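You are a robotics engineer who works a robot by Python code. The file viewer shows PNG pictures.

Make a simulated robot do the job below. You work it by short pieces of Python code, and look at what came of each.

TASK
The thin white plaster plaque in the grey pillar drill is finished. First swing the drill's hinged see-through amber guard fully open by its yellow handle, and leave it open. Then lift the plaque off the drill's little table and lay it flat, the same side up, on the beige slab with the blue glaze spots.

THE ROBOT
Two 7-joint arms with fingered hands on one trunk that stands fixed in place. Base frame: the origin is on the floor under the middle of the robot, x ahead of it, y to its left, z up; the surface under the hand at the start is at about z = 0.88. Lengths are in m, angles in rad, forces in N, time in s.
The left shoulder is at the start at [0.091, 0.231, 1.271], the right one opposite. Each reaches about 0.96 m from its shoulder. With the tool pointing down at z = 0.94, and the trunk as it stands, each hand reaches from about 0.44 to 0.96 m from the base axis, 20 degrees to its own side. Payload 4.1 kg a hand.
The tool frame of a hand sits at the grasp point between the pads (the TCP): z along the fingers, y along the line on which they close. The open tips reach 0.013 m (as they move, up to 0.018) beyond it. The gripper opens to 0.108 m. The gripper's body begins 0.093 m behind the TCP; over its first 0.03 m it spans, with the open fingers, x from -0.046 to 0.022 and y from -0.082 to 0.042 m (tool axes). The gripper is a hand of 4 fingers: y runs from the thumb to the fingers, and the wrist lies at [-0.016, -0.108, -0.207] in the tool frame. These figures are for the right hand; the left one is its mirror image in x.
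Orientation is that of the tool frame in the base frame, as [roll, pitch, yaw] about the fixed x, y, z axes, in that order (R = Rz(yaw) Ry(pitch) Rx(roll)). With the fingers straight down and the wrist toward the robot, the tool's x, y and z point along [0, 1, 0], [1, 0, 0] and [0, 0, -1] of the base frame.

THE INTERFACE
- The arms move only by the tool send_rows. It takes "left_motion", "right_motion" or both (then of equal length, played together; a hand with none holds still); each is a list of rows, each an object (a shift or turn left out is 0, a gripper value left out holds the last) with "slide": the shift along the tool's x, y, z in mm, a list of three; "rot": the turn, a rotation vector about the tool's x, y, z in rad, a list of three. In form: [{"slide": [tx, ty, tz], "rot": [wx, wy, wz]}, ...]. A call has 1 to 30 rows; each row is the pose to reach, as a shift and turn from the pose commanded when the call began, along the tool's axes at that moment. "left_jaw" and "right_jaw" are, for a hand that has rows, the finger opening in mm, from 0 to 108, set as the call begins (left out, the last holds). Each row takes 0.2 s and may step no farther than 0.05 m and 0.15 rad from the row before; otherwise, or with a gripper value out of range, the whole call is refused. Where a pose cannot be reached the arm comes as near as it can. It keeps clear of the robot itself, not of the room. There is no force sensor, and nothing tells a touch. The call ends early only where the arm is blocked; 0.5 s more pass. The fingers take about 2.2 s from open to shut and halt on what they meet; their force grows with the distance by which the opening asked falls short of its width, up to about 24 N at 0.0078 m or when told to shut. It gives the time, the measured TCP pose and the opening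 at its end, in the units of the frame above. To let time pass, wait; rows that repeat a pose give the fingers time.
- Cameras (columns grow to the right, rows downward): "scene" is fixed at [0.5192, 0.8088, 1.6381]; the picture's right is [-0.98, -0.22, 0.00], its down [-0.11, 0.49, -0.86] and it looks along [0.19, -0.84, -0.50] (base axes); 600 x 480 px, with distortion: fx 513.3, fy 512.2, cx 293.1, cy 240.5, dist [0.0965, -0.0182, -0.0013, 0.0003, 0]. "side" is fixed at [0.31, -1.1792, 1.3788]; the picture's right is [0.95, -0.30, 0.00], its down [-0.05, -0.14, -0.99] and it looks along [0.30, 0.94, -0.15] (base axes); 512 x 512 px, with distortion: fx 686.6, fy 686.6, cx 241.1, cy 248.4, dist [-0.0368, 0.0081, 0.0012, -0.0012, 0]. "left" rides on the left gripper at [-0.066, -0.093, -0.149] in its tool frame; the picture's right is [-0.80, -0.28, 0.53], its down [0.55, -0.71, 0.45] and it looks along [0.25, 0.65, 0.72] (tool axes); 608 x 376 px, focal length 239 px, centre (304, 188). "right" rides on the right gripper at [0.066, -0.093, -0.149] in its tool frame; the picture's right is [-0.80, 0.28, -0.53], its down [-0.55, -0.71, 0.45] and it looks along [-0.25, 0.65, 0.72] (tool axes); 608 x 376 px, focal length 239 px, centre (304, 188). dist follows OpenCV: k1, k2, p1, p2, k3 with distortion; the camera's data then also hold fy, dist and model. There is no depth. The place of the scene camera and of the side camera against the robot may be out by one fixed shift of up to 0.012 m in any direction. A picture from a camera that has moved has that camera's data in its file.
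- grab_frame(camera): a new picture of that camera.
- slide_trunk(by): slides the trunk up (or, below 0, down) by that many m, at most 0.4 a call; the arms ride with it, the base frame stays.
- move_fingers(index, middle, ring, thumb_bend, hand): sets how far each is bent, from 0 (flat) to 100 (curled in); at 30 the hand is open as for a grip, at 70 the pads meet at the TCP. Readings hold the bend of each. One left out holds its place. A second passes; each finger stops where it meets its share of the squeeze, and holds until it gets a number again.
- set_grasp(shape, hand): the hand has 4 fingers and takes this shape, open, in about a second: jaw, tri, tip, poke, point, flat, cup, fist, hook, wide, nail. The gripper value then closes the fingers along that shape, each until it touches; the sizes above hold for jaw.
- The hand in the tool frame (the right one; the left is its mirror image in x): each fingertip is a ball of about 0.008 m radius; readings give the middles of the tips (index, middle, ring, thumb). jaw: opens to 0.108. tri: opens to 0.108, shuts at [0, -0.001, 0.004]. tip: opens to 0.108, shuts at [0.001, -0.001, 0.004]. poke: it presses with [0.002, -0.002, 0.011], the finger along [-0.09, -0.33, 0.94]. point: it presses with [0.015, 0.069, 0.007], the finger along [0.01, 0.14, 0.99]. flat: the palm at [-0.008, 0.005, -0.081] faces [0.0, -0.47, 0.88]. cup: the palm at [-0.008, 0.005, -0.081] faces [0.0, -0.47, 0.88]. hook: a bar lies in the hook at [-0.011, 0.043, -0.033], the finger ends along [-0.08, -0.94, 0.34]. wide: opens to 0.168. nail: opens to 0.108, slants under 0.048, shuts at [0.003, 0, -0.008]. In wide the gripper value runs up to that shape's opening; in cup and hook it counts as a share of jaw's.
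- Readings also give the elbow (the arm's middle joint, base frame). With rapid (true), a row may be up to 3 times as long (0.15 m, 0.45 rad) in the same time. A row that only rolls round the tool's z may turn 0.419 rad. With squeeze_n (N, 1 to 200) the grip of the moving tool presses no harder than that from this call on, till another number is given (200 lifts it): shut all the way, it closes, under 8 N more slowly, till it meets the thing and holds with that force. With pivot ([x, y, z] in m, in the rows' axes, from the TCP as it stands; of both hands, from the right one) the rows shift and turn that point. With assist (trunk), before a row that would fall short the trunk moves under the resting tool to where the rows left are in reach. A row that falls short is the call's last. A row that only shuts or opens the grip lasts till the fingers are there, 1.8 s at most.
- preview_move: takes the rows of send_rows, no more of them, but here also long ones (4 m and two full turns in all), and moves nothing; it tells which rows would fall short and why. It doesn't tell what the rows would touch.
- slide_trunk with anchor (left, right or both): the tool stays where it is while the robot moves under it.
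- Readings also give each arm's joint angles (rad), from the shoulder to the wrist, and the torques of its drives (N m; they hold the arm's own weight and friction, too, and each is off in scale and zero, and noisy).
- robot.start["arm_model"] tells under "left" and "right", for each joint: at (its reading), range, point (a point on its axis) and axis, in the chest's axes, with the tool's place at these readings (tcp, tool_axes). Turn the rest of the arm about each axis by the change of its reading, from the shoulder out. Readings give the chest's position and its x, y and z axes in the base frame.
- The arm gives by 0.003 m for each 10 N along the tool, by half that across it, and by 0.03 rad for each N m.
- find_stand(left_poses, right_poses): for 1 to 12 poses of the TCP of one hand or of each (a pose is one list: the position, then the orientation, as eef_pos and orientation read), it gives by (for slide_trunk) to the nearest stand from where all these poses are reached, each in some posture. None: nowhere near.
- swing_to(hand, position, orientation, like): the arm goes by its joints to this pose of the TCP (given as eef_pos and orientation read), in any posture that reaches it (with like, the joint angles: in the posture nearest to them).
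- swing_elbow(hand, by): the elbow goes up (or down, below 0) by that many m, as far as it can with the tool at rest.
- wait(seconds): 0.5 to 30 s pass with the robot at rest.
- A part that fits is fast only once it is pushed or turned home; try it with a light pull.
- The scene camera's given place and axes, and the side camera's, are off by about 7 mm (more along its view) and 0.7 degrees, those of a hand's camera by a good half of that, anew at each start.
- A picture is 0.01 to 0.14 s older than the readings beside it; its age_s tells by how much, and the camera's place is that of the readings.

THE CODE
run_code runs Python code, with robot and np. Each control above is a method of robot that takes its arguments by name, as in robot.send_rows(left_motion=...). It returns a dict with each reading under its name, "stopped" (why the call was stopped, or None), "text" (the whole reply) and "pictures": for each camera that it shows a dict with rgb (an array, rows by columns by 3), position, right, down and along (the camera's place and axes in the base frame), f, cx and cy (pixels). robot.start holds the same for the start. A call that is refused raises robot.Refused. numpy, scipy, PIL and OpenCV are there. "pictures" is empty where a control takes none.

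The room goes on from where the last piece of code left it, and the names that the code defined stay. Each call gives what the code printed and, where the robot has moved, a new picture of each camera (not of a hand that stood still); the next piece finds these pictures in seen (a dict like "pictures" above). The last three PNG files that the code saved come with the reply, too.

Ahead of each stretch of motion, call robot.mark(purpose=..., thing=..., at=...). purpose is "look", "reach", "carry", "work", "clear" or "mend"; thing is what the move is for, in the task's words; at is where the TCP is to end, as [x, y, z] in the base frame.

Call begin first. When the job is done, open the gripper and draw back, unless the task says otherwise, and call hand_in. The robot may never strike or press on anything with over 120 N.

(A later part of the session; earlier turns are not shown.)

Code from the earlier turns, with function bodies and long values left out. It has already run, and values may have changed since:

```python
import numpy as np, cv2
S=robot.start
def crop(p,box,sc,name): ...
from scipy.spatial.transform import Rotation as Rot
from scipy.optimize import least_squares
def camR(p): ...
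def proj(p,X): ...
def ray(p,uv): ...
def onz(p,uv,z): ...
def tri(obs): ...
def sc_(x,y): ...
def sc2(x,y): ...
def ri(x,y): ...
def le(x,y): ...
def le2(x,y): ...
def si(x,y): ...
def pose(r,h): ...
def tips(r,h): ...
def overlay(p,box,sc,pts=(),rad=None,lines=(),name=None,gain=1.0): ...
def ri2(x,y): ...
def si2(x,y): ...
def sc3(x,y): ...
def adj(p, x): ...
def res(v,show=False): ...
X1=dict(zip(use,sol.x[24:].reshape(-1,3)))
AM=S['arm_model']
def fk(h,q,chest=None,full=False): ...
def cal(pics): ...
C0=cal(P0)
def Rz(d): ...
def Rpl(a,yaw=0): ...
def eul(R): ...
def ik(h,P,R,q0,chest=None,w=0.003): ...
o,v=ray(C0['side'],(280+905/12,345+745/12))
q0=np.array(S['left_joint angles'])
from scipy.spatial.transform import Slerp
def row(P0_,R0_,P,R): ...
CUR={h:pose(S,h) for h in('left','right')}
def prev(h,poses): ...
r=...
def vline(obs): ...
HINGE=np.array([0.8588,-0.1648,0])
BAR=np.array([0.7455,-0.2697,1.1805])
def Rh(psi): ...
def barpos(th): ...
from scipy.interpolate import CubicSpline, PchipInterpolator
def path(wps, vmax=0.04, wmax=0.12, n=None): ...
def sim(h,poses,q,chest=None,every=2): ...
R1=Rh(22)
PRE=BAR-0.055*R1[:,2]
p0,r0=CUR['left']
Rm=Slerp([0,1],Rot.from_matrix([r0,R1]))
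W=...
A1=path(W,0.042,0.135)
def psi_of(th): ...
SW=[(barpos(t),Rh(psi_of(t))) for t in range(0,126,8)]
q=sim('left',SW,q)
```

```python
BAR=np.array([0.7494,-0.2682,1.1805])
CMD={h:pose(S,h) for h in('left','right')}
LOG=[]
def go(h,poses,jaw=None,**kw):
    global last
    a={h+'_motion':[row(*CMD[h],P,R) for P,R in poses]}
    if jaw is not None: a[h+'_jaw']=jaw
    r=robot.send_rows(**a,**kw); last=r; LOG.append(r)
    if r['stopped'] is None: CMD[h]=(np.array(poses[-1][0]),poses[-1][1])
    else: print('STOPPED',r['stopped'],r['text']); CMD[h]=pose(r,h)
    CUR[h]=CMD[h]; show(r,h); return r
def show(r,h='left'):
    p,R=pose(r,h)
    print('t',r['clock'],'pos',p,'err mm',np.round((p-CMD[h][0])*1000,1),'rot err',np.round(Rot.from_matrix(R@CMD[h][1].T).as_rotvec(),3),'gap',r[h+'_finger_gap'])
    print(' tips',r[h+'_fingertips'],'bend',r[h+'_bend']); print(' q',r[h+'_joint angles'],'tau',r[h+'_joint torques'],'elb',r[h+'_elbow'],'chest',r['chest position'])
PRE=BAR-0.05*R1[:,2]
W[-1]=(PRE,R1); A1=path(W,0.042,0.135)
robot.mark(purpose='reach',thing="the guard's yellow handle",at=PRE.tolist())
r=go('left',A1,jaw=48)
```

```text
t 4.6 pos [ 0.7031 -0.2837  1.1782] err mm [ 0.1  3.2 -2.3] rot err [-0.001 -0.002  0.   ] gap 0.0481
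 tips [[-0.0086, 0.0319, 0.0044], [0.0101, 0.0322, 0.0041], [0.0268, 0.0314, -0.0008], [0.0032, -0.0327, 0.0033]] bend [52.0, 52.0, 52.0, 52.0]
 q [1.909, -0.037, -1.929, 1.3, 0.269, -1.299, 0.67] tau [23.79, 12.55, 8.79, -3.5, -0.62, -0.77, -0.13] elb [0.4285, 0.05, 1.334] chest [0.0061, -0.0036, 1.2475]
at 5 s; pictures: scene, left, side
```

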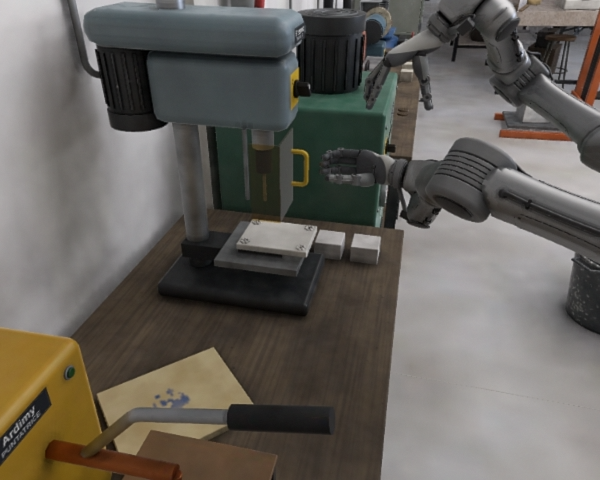

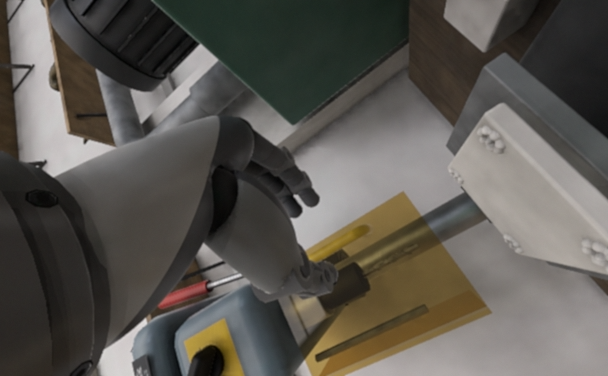

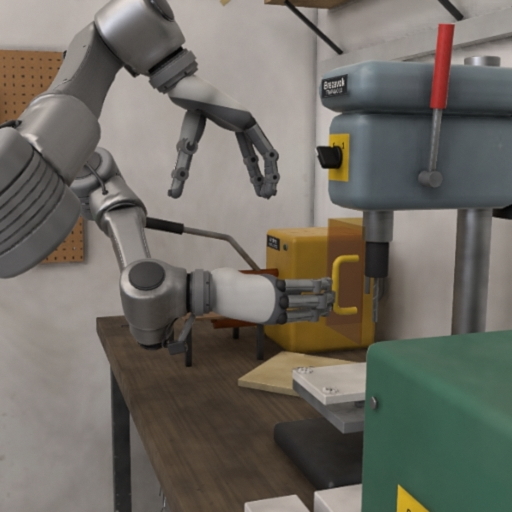

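```python
C1=cal(seen); PIC1=dict(seen); r1=r
def guard_lines(th):
    f=lambda p: HINGE+Rz(-th)@(np.array(p)-HINGE)
    L=[[(0.7853,-0.2682,1.23),(0.7494,-0.2682,1.23),(0.7494,-0.2682,1.15),(0.7853,-0.2682,1.15)],
       [(0.7855,-0.1665,1.1),(0.7855,-0.283,1.1),(0.7855,-0.283,1.28),(0.7855,-0.1665,1.28),(0.7855,-0.1665,1.1),(0.854,-0.1665,1.1),(0.854,-0.1665,1.28),(0.7855,-0.1665,1.28)],
       [(0.8588,-0.1648,1.15),(0.8588,-0.1648,1.29)]]
    return [[f(p) for p in l] for l in L]
PL=[[X1[k] for k in('plFL','plFR','plBR','plBL','plFL')]]
T1=tips(r,'left')
overlay(C1['left'],(260,50,608,376),4,T1,0.008,guard_lines(0)+PL,name='a.png',gain=1.5)
overlay(C1['scene'],(230,110,400,260),7,T1,0.008,guard_lines(0)+PL,name='b.png',gain=1.6)
overlay(C1['side'],(270,200,400,410),6,T1,0.008,guard_lines(0)+PL,name='c.png',gain=1.3)
```

```text
at 5 s; pictures: a.png, b.png, c.png
```

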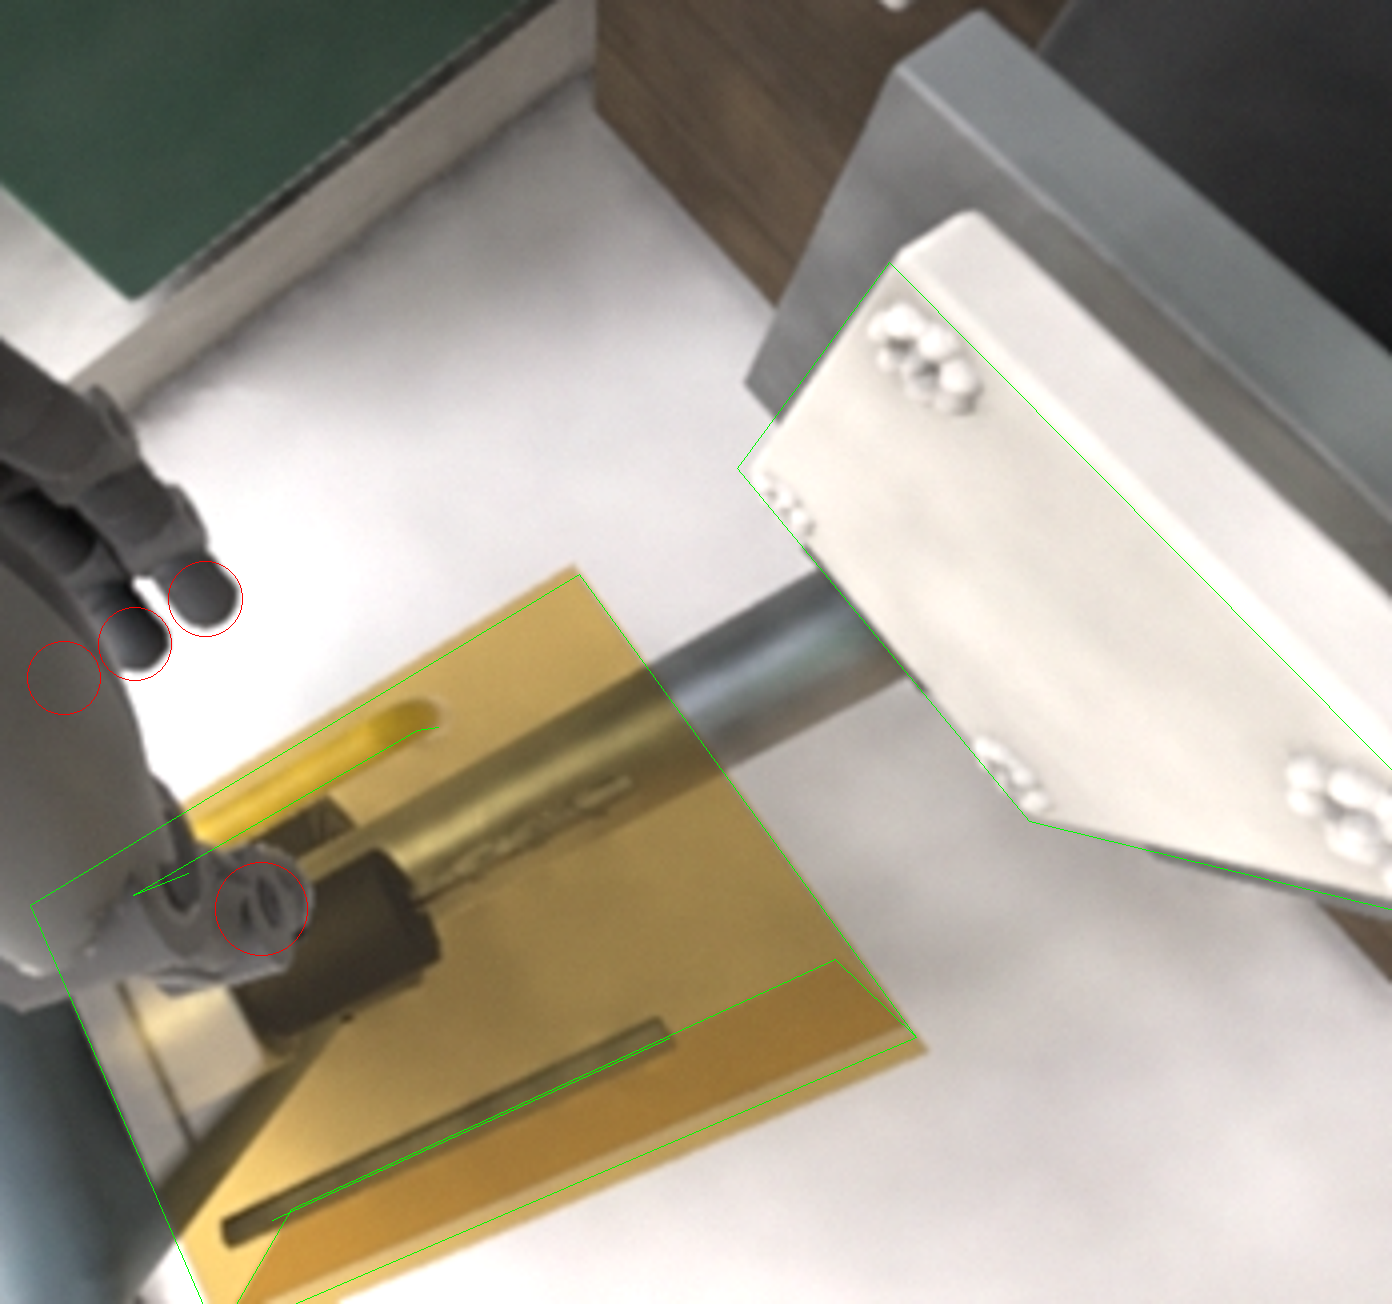

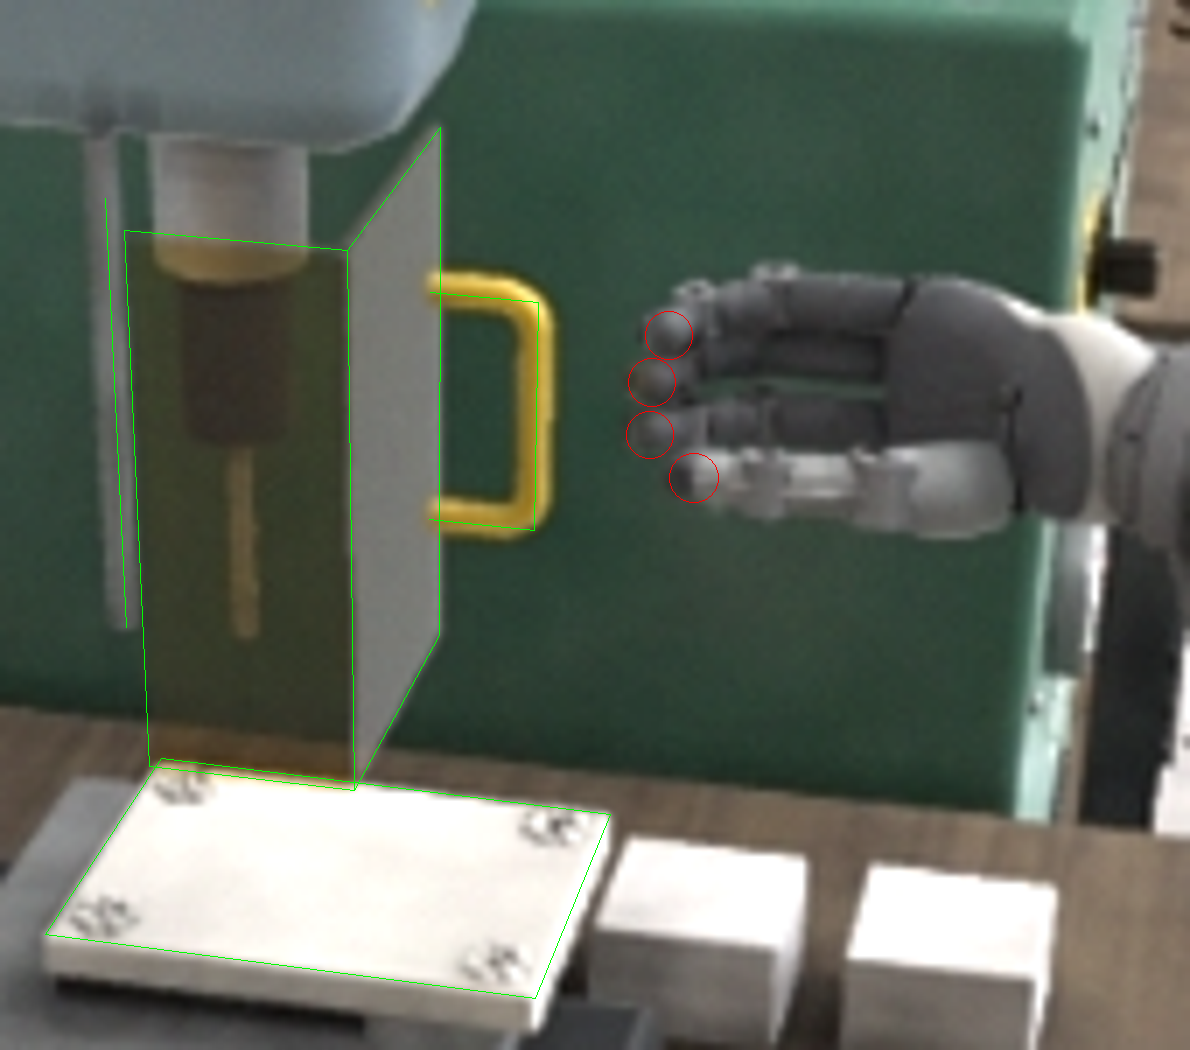

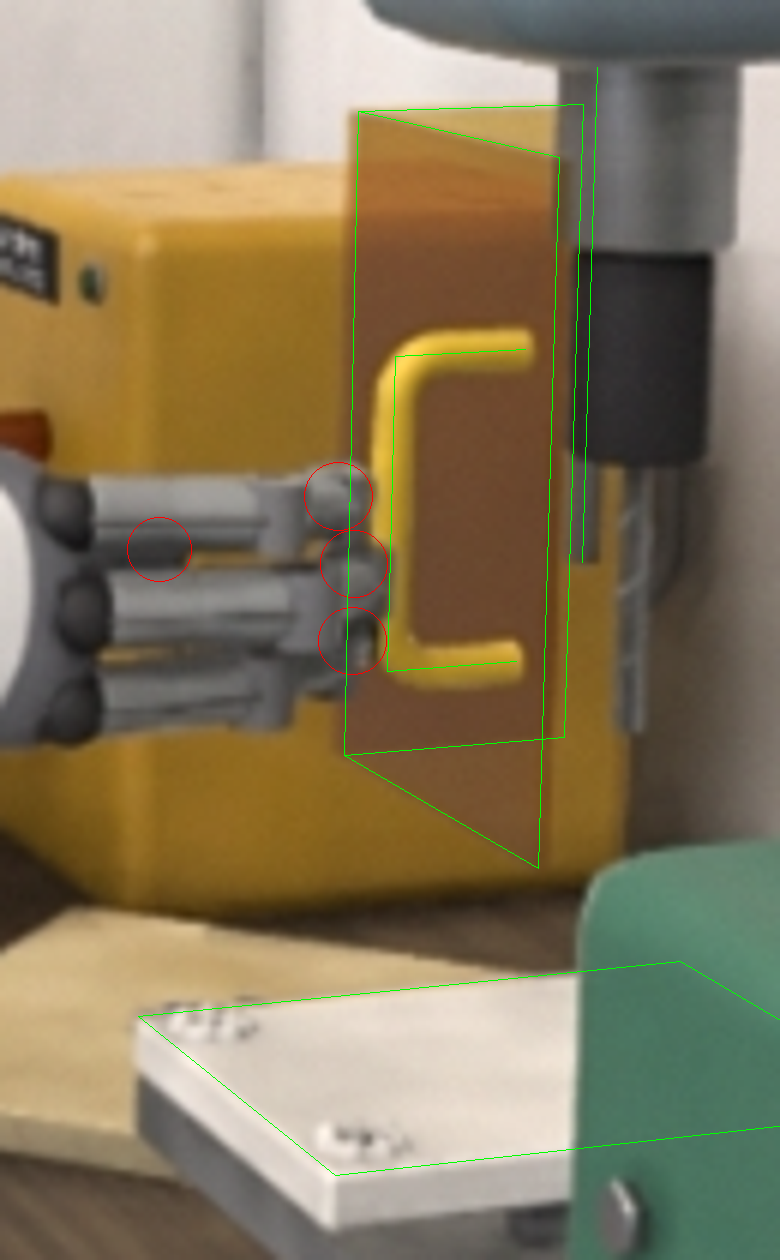

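```python
BAR=np.array([0.7494,-0.2700,1.1812]); HINGE=np.array([0.8588,-0.1660,0])
ERR=np.array([0.0,0.003,-0.0022])
G=BAR+0.001*R1[:,2]-ERR
robot.mark(purpose='reach',thing="the guard's yellow handle",at=BAR.tolist())
p=CMD['left'][0]
r=go('left',[(p+(G-p)*s,R1) for s in (0.3,0.65,0.9,1.0)])
r=go('left',[(G,R1)],jaw=0,squeeze_n=14)
```

```text
t 6.5 pos [ 0.7491 -0.2727  1.1841] err mm [-1.2 -0.1  0.7] rot err [-0.001 -0.002  0.   ] gap 0.0481
 tips [[-0.0086, 0.0319, 0.0044], [0.0101, 0.0322, 0.0041], [0.0268, 0.0314, -0.0008], [0.0032, -0.0327, 0.0033]] bend [52.0, 52.0, 52.0, 52.0]
 q [1.81, -0.01, -1.843, 1.168, 0.175, -1.189, 0.56] tau [25.12, 11.16, 8.84, -3.27, -0.68, -0.85, -0.04] elb [0.4361, 0.0684, 1.297] chest [0.0056, -0.003, 1.2427]
t 9.0 pos [ 0.7492 -0.2728  1.1843] err mm [-1.1 -0.2  0.9] rot err [ 0.004 -0.     0.002] gap 0.0043
 tips [[-0.0099, 0.0067, 0.0041], [0.0095, 0.0082, 0.0039], [0.0272, 0.0065, -0.0003], [0.0001, -0.0143, 0.0034]] bend [70.0, 70.0, 70.0, 66.0]
 q [1.812, -0.01, -1.845, 1.168, 0.175, -1.189, 0.559] tau [25.55, 11.91, 8.82, -3.01, -0.54, -0.9, -0.06] elb [0.4361, 0.0684, 1.297] chest [0.0055, -0.0033, 1.2427]
at 9 s; pictures: scene, left, side
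```

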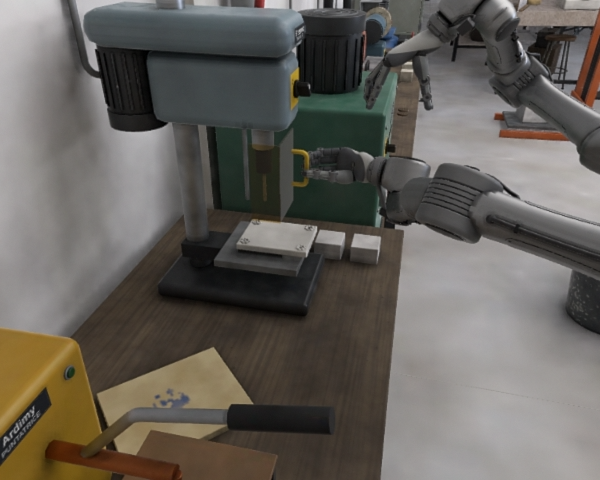

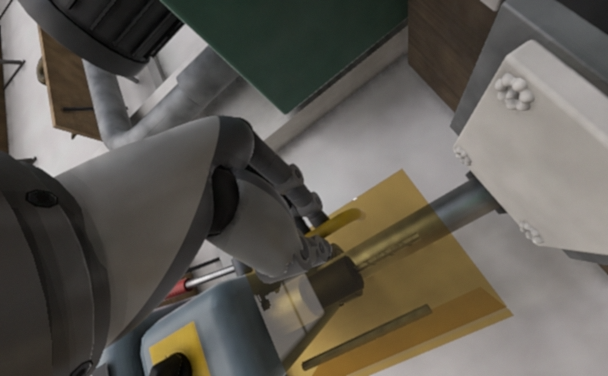

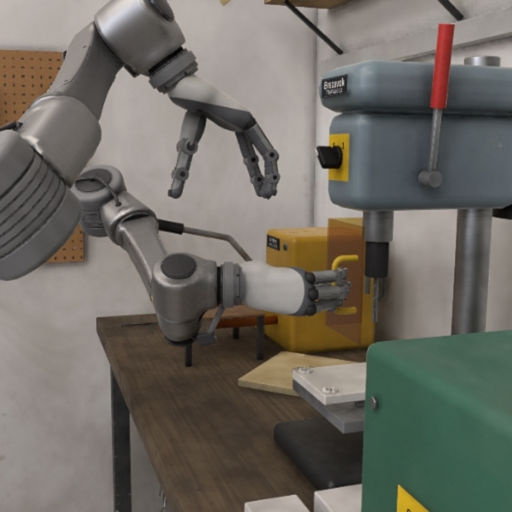

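```python
C2=cal(seen); r2=r
T1=tips(r,'left')
overlay(C2['left'],(270,150,410,300),8,T1,0.008,guard_lines(0),name='a.png',gain=1.7)
overlay(C2['scene'],(270,130,370,210),12,T1,0.008,name='b.png',gain=1.7)
overlay(C2['side'],(290,240,390,330),12,T1,0.008,name='c.png',gain=1.3)
```

```text
at 9 s; pictures: a.png, b.png, c.png
```

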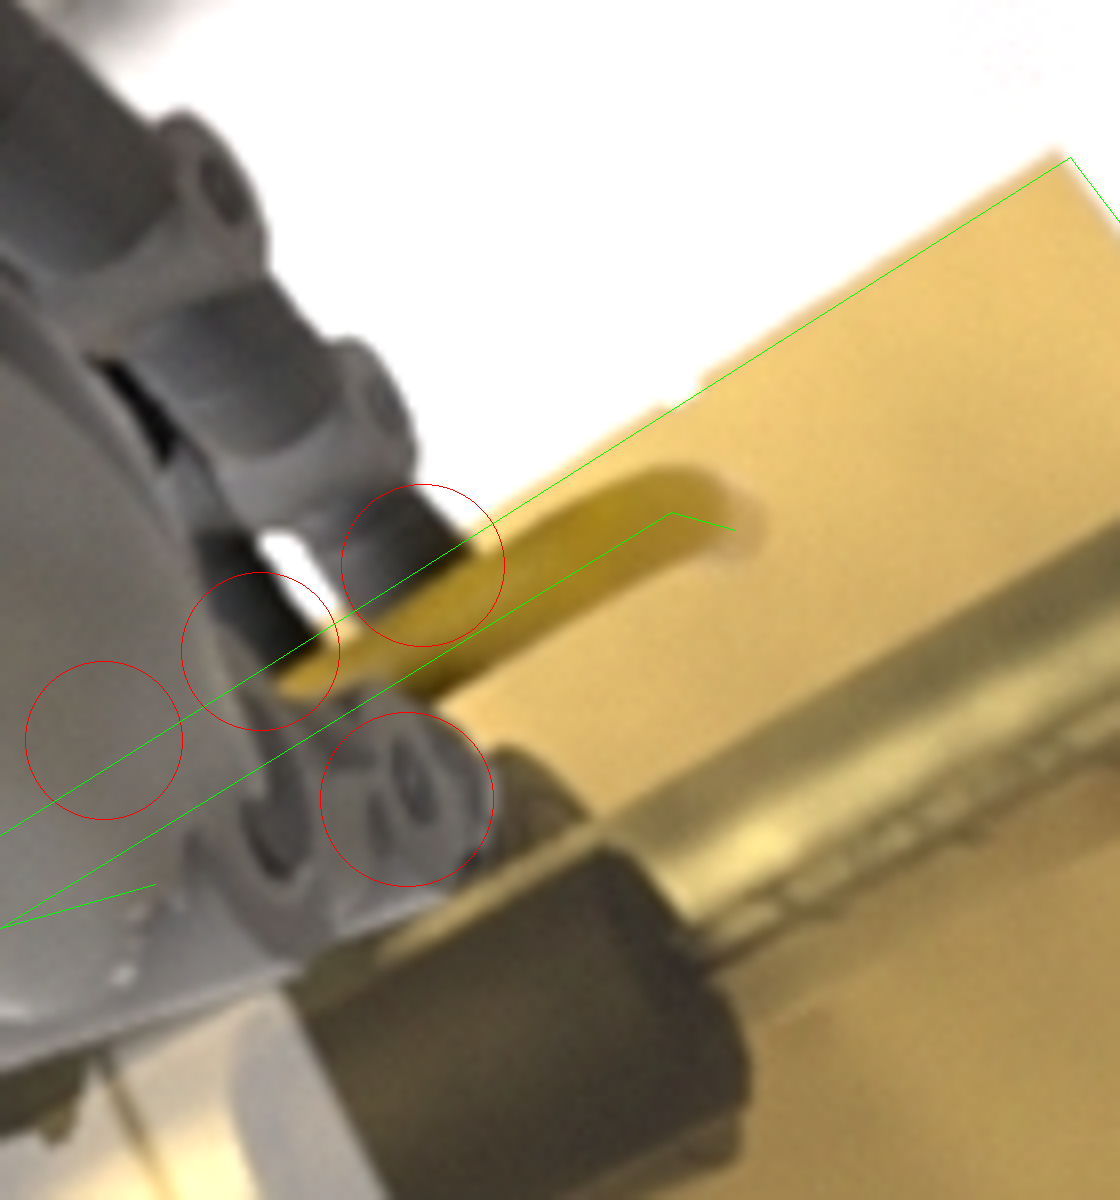

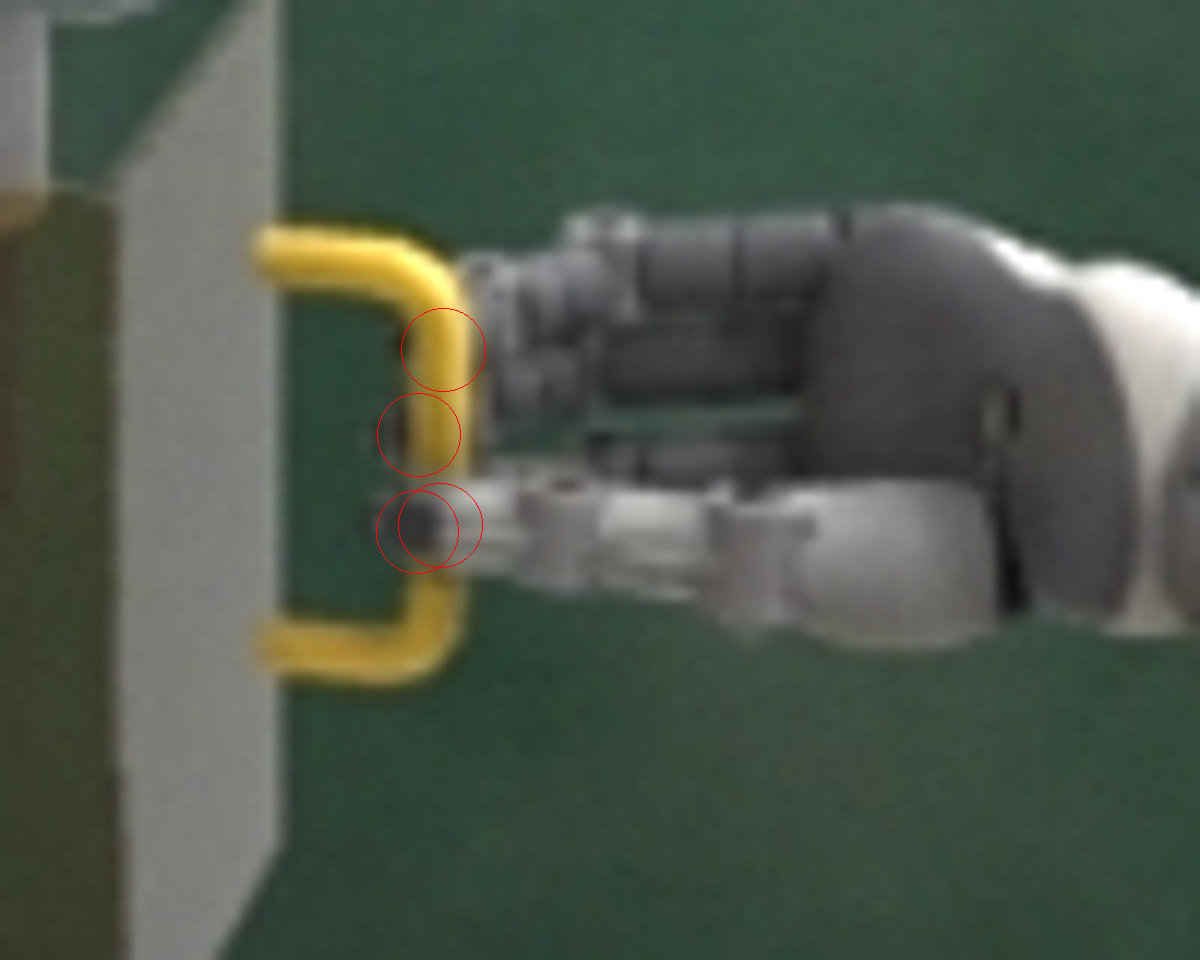

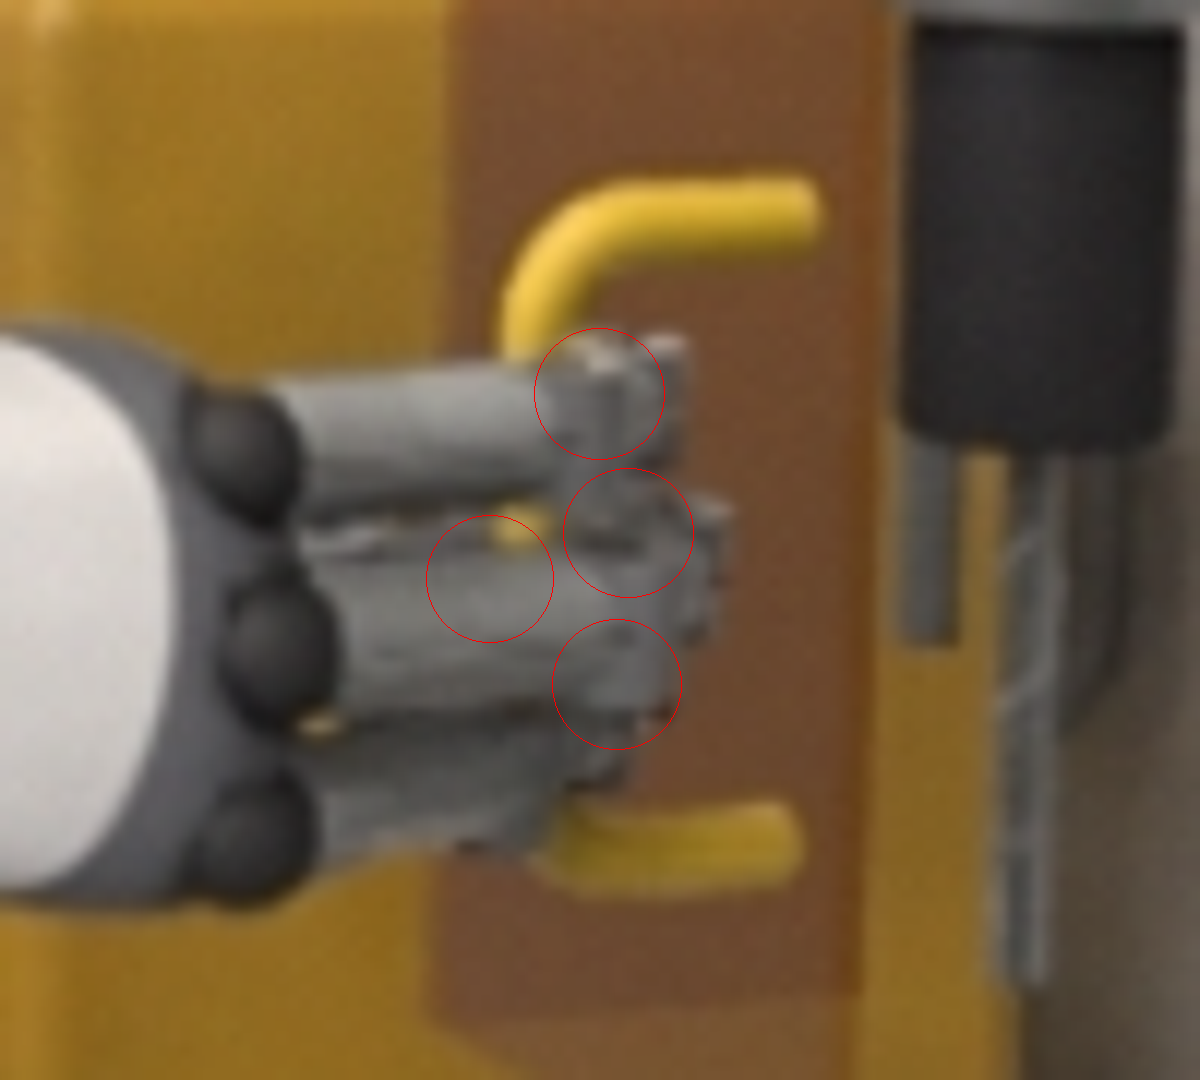

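```python
BT=np.array([0,-0.0033,0.0008])   # bar in the tool frame
B0=CMD['left'][0]+R1@BT+np.array([-0.0008,0,0]); print(B0)
def swing_pose(th):
    R=Rh(psi_of(th)); b=HINGE+Rz(-th)@(B0-HINGE); return b-R@BT,R
ths=[2,6,11,17,23,29,35,41,47,53,59,65,70,75,78.5,80]
SW=[swing_pose(t) for t in ths]
print(prev('left',SW)['text'])
robot.mark(purpose='work',thing='the amber guard, by its yellow handle',at=SW[-1][0].tolist())
r=go('left',SW)
```

```text
[ 0.74903273 -0.269266    1.1834    ]
every row is in reach
left fingertips at the last pose, as now bent (base frame): [[0.731, -0.084, 1.176], [0.73, -0.084, 1.194], [0.728, -0.081, 1.212], [0.746, -0.07, 1.185]]
t 12.8 pos [ 0.7327 -0.0753  1.1846] err mm [-2.2  1.9  1.2] rot err [-0.002 -0.007  0.002] gap 0.0034
 tips [[-0.0099, 0.0067, 0.0041], [0.0103, 0.0085, 0.0037], [0.0285, 0.0065, 0.0], [0.0001, -0.0143, 0.0034]] bend [70.0, 70.0, 70.0, 66.0]
 q [1.759, 0.698, -1.901, 1.187, -2.356, -0.93, 2.672] tau [27.81, 9.46, 10.26, -2.37, 1.39, -0.85, -0.03] elb [0.4529, 0.329, 1.3639] chest [0.0057, -0.0014, 1.2489]
at 13 s; pictures: scene, left, side
```

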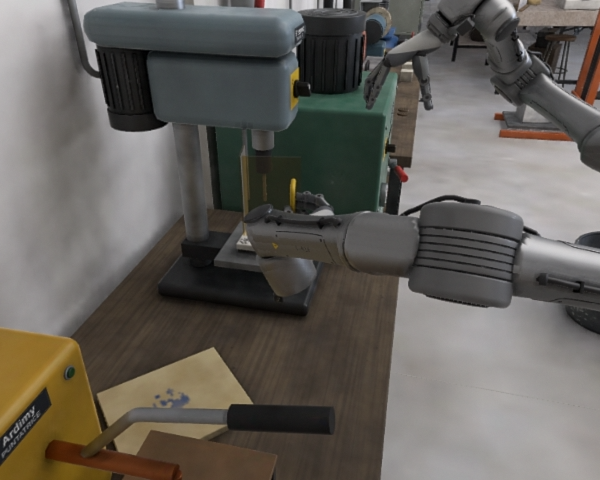

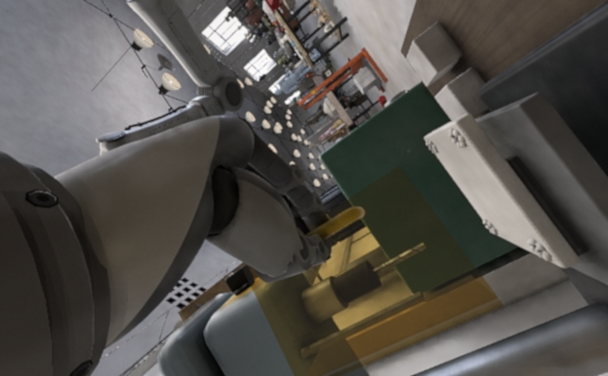

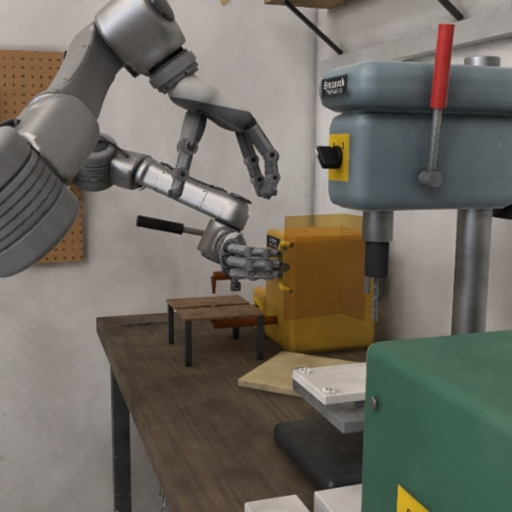

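```python
def guardview(th,r):
    C=cal(seen); T1=tips(r,'left')
    overlay(C['left'],(240,140,560,376),4,T1,0.008,guard_lines(th),name='a.png',gain=1.7)
    overlay(C['scene'],(190,120,350,250),8,T1,0.008,guard_lines(th),name='b.png',gain=1.8)
    overlay(C['side'],(240,195,410,340),8,T1,0.008,guard_lines(th),name='c.png',gain=1.3)
guardview(80,r); PIC3=dict(seen); r3=r
```

```text
at 13 s; pictures: a.png, b.png, c.png
```

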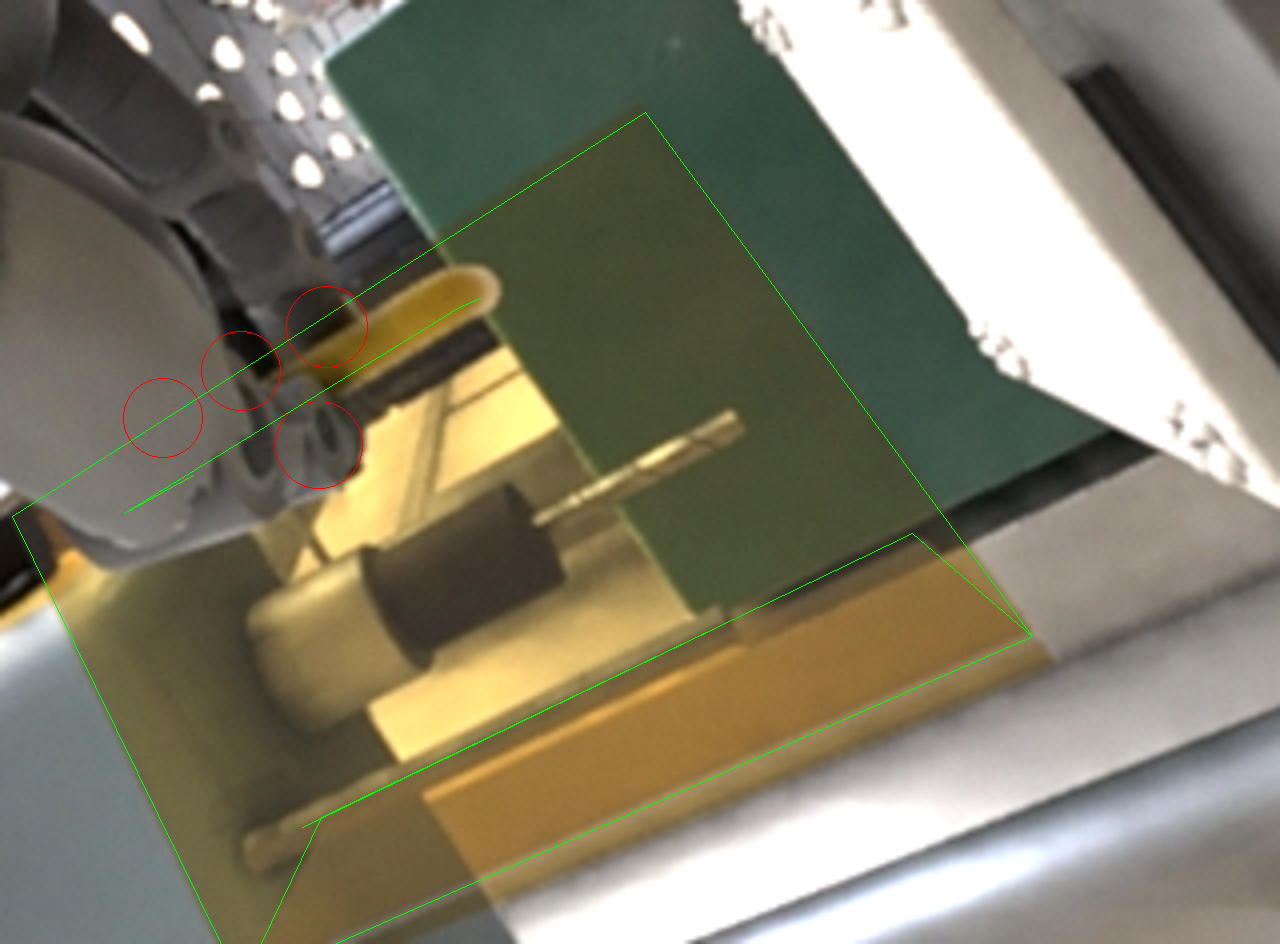

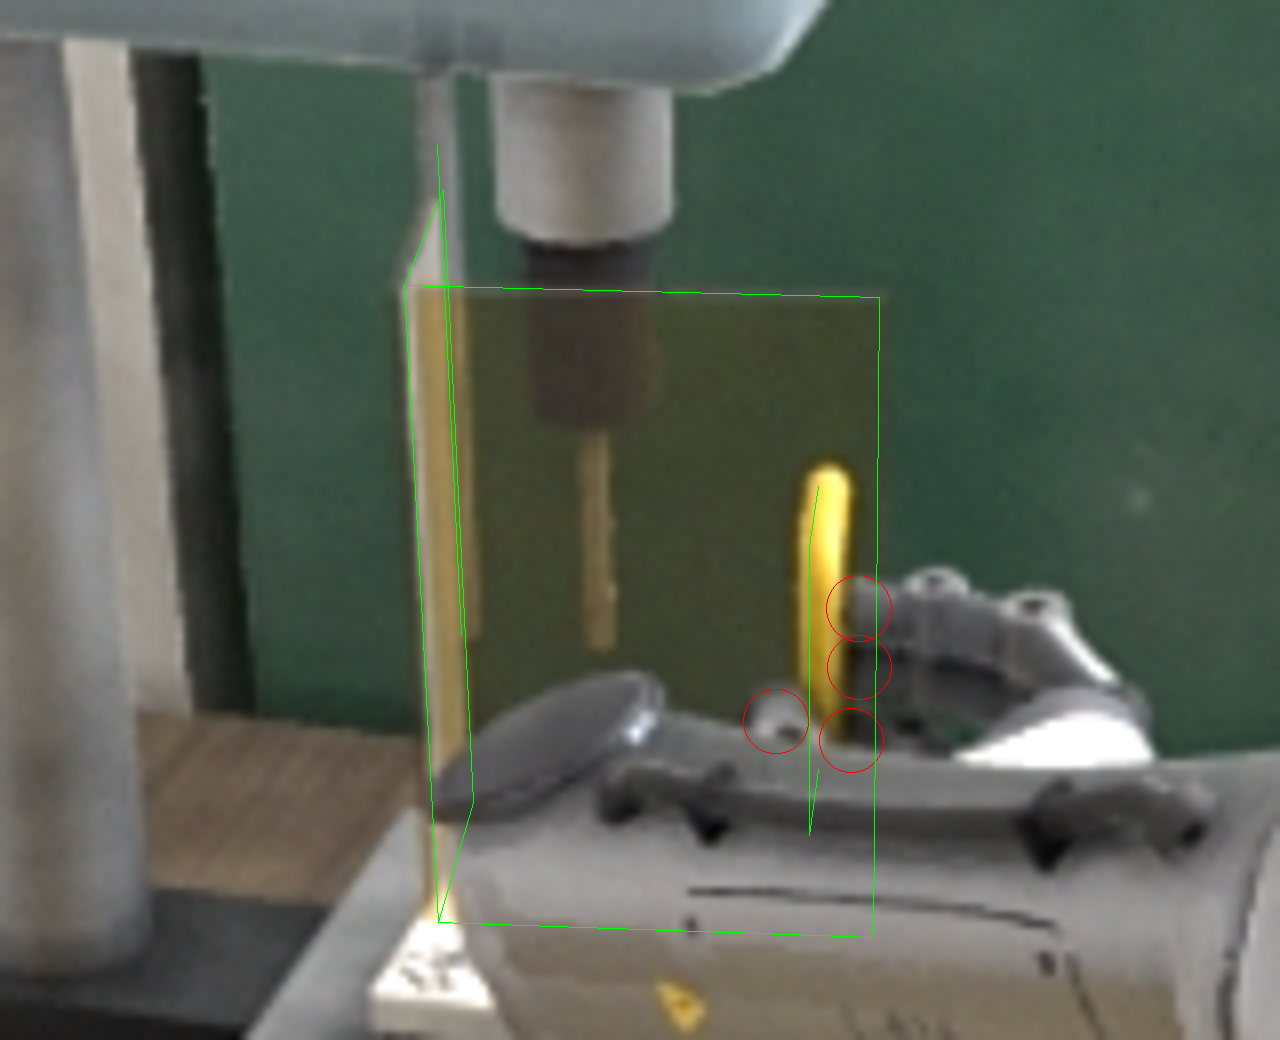

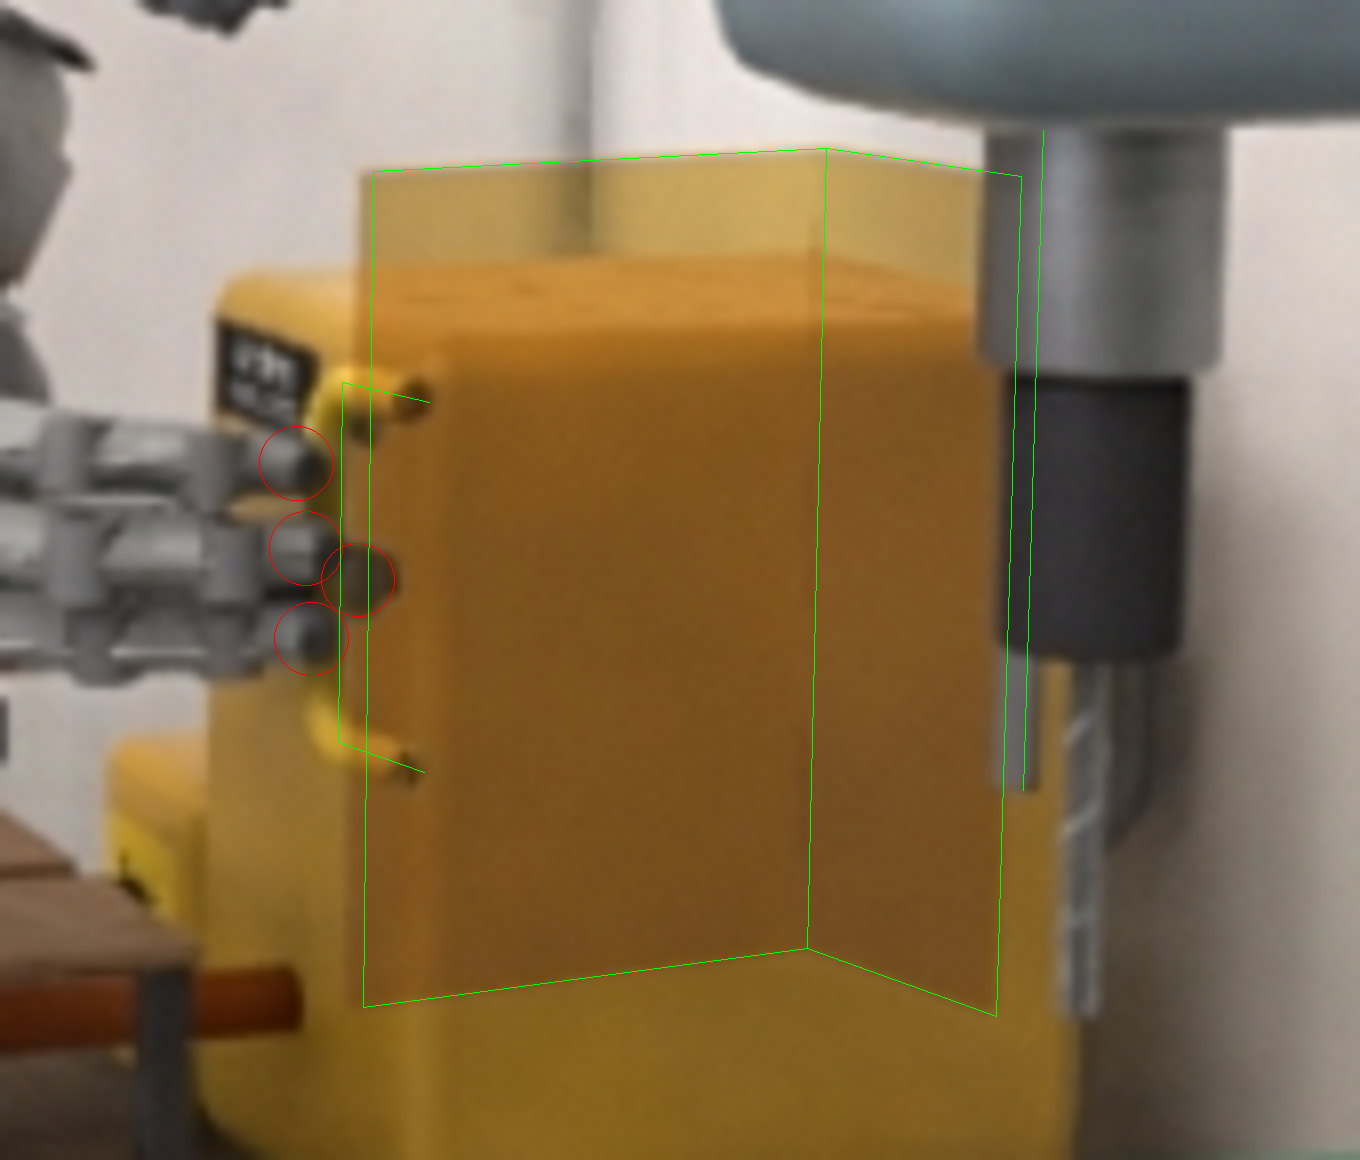

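```python
def psi_of(th): return np.interp(th,[0,80,95,110,125],[22,-52,-58,-56,-47])
steps=[88,93,98,103,108,113,118,123]
pv=prev('left',[swing_pose(t) for t in steps]); print(pv['text'])
robot.mark(purpose='work',thing='the amber guard, to its open stop',at=swing_pose(105)[0].tolist())
TH=80; ref=np.array(r['left_fingertips']); e0=pose(r,'left')[0]-CMD['left'][0]
for t in steps[:6]:
    r=go('left',[swing_pose((TH+t)/2),swing_pose(t)]); TH=t
    d=np.array(r['left_fingertips'])-ref
    tan=np.cross([0,0,-1.],Rz(-t)@(B0-HINGE)); tan/=np.linalg.norm(tan)
    lag=-(pose(r,'left')[0]-CMD['left'][0]-e0)@tan
    print('TH',t,'finger give mm',np.round(d[:,1]*1000,1),'lag mm',round(lag*1000,1))
    if r['stopped'] or np.abs(d[:,1]).max()>0.0012 or lag>0.0025: break
```

```text
every row is in reach
left fingertips at the last pose, as now bent (base frame): [[0.825, -0.026, 1.176], [0.824, -0.027, 1.195], [0.822, -0.023, 1.213], [0.84, -0.011, 1.185]]
t 13.7 pos [ 0.7477 -0.0589  1.1854] err mm [-0.9  2.2  2. ] rot err [ 0.001 -0.004  0.001] gap 0.0034
 tips [[-0.0099, 0.0067, 0.0041], [0.0094, 0.0064, 0.0042], [0.0285, 0.0065, 0.0], [0.0001, -0.0143, 0.0034]] bend [70.0, 70.0, 70.0, 66.0]
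 q [1.745, 0.672, -1.915, 1.059, -2.416, -1.066, 2.752] tau [30.31, 9.35, 10.23, -3.78, 1.83, -0.5, -0.15] elb [0.4556, 0.3227, 1.3562] chest [0.0056, -0.0011, 1.2488]
TH 88 finger give mm [ 0.  -2.1  0.   0. ] lag mm -1.2
at 14 s; pictures: scene, left, side
```

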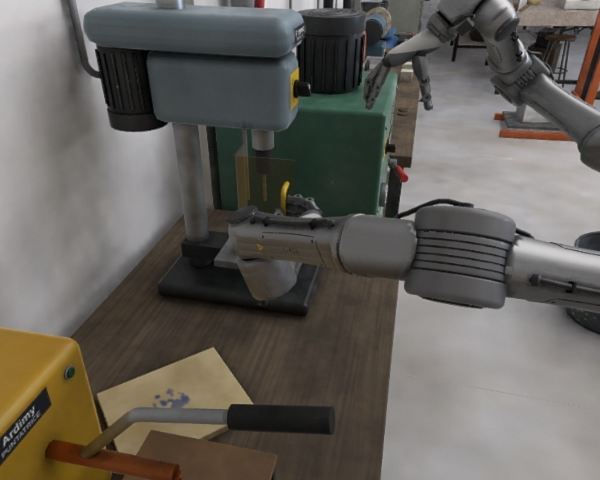

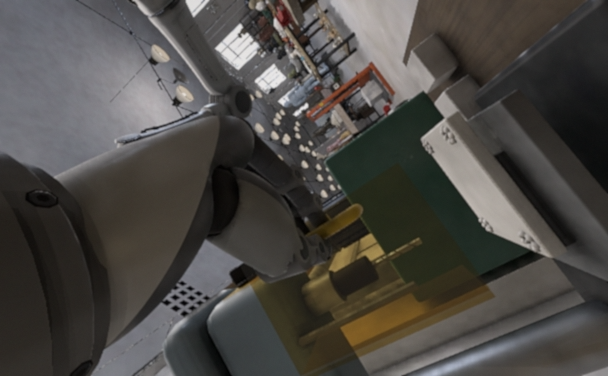

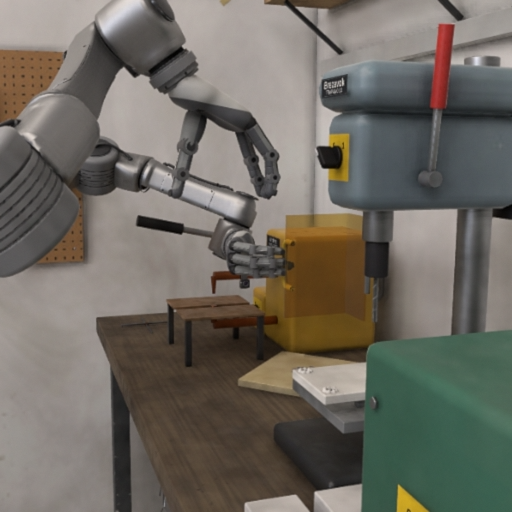

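```python
ref=np.array(r['left_fingertips']); e0=pose(r,'left')[0]-CMD['left'][0]
for t in steps[1:6]:
    r=go('left',[swing_pose((TH+t)/2),swing_pose(t)]); TH=t
    d=np.array(r['left_fingertips'])-ref
    tan=np.cross([0,0,-1.],Rz(-t)@(B0-HINGE)); tan/=np.linalg.norm(tan)
    lag=-(pose(r,'left')[0]-CMD['left'][0]-e0)@tan
    print('TH',t,'finger give mm',np.round(d[:,1]*1000,1),'lag mm',round(lag*1000,1))
    if r['stopped'] or d[:3,1].max()>0.0012 or abs(d[3,1])>0.0015 or lag>0.003: break
```

```text
t 15.4 pos [ 0.7561 -0.0496  1.1851] err mm [-2.1  2.5  1.7] rot err [ 0.002  0.002 -0.003] gap 0.004
 tips [[-0.0099, 0.0067, 0.0041], [0.0098, 0.0079, 0.0043], [0.0274, 0.0071, 0.0], [0.0001, -0.0143, 0.0034]] bend [70.0, 70.0, 70.0, 66.0]
 q [1.747, 0.639, -1.951, 0.96, -2.414, -1.169, 2.796] tau [32.57, 9.09, 10.04, -4.26, 1.96, -0.62, -0.21] elb [0.4588, 0.3139, 1.3522] chest [0.0056, -0.0012, 1.2459]
TH 93 finger give mm [0.  1.5 0.6 0. ] lag mm 0.8
at 15 s; pictures: scene, left, side
```

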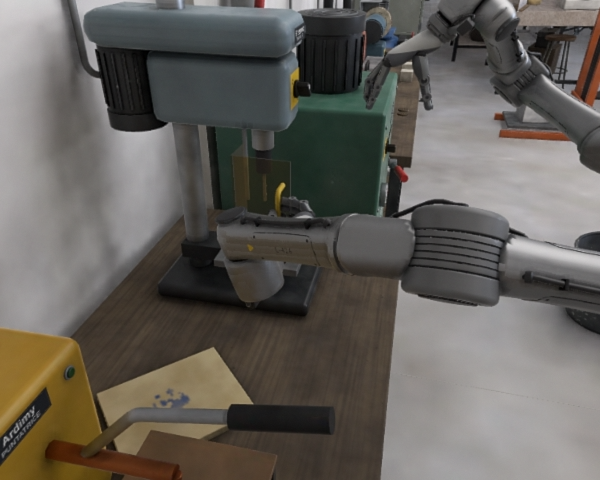

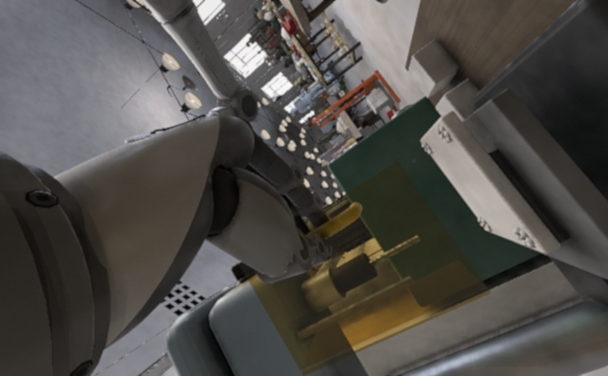

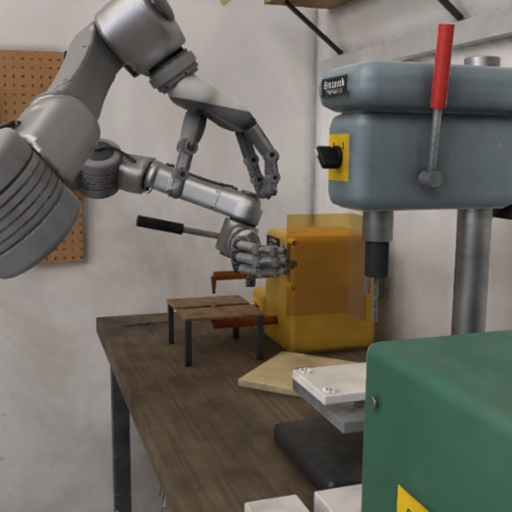

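```python
def swing_on(ts):
    global TH,r
    for t in ts:
        r=go('left',[swing_pose((TH+t)/2),swing_pose(t)]); TH=t
        y=np.array(r['left_fingertips'])[:,1]
        tan=np.cross([0,0,-1.],Rz(-t)@(B0-HINGE)); tan/=np.linalg.norm(tan)
        lag=-(pose(r,'left')[0]-CMD['left'][0]-e0)@tan
        print('TH',t,'finger y mm',np.round(y*1000,1),'lag mm',round(lag*1000,1))
        if r['stopped'] or y[:3].max()>0.0100 or abs(y[3]+0.0143)>0.002 or lag>0.0035: break
swing_on([98,103,108,113])
```

```text
t 16.3 pos [ 0.767  -0.0426  1.1847] err mm [-1.6  1.4  1.3] rot err [ 0.003  0.003 -0.008] gap 0.0038
 tips [[-0.0099, 0.0067, 0.0041], [0.0098, 0.0079, 0.0043], [0.0267, 0.0082, -0.0003], [0.0001, -0.0143, 0.0034]] bend [70.0, 70.0, 70.0, 66.0]
 q [1.733, 0.618, -1.95, 0.878, -2.435, -1.229, 2.836] tau [33.42, 9.75, 10.37, -4.35, 2.47, -0.5, -0.26] elb [0.4596, 0.3049, 1.3451] chest [0.0057, -0.0011, 1.2459]
TH 98 finger y mm [  6.7   7.9   8.2 -14.3] lag mm 1.0
t 17.2 pos [ 0.775  -0.0384  1.1859] err mm [-4.7 -1.5  2.5] rot err [-0.002  0.002 -0.007] gap 0.0043
 tips [[-0.0096, 0.0091, 0.0049], [0.0098, 0.0096, 0.0054], [0.027, 0.01, 0.0005], [-0.0009, -0.0107, 0.0018]] bend [67.0, 68.0, 68.0, 67.0]
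 q [1.717, 0.606, -1.944, 0.829, -2.436, -1.244, 2.848] tau [33.14, 16.67, 8.35, -9.11, 2.43, 1.78, -0.27] elb [0.4619, 0.3033, 1.3357] chest [0.0029, -0.0018, 1.2458]
TH 103 finger y mm [  9.1   9.6  10.  -10.7] lag mm 5.1
at 17 s; pictures: scene, left, side
```

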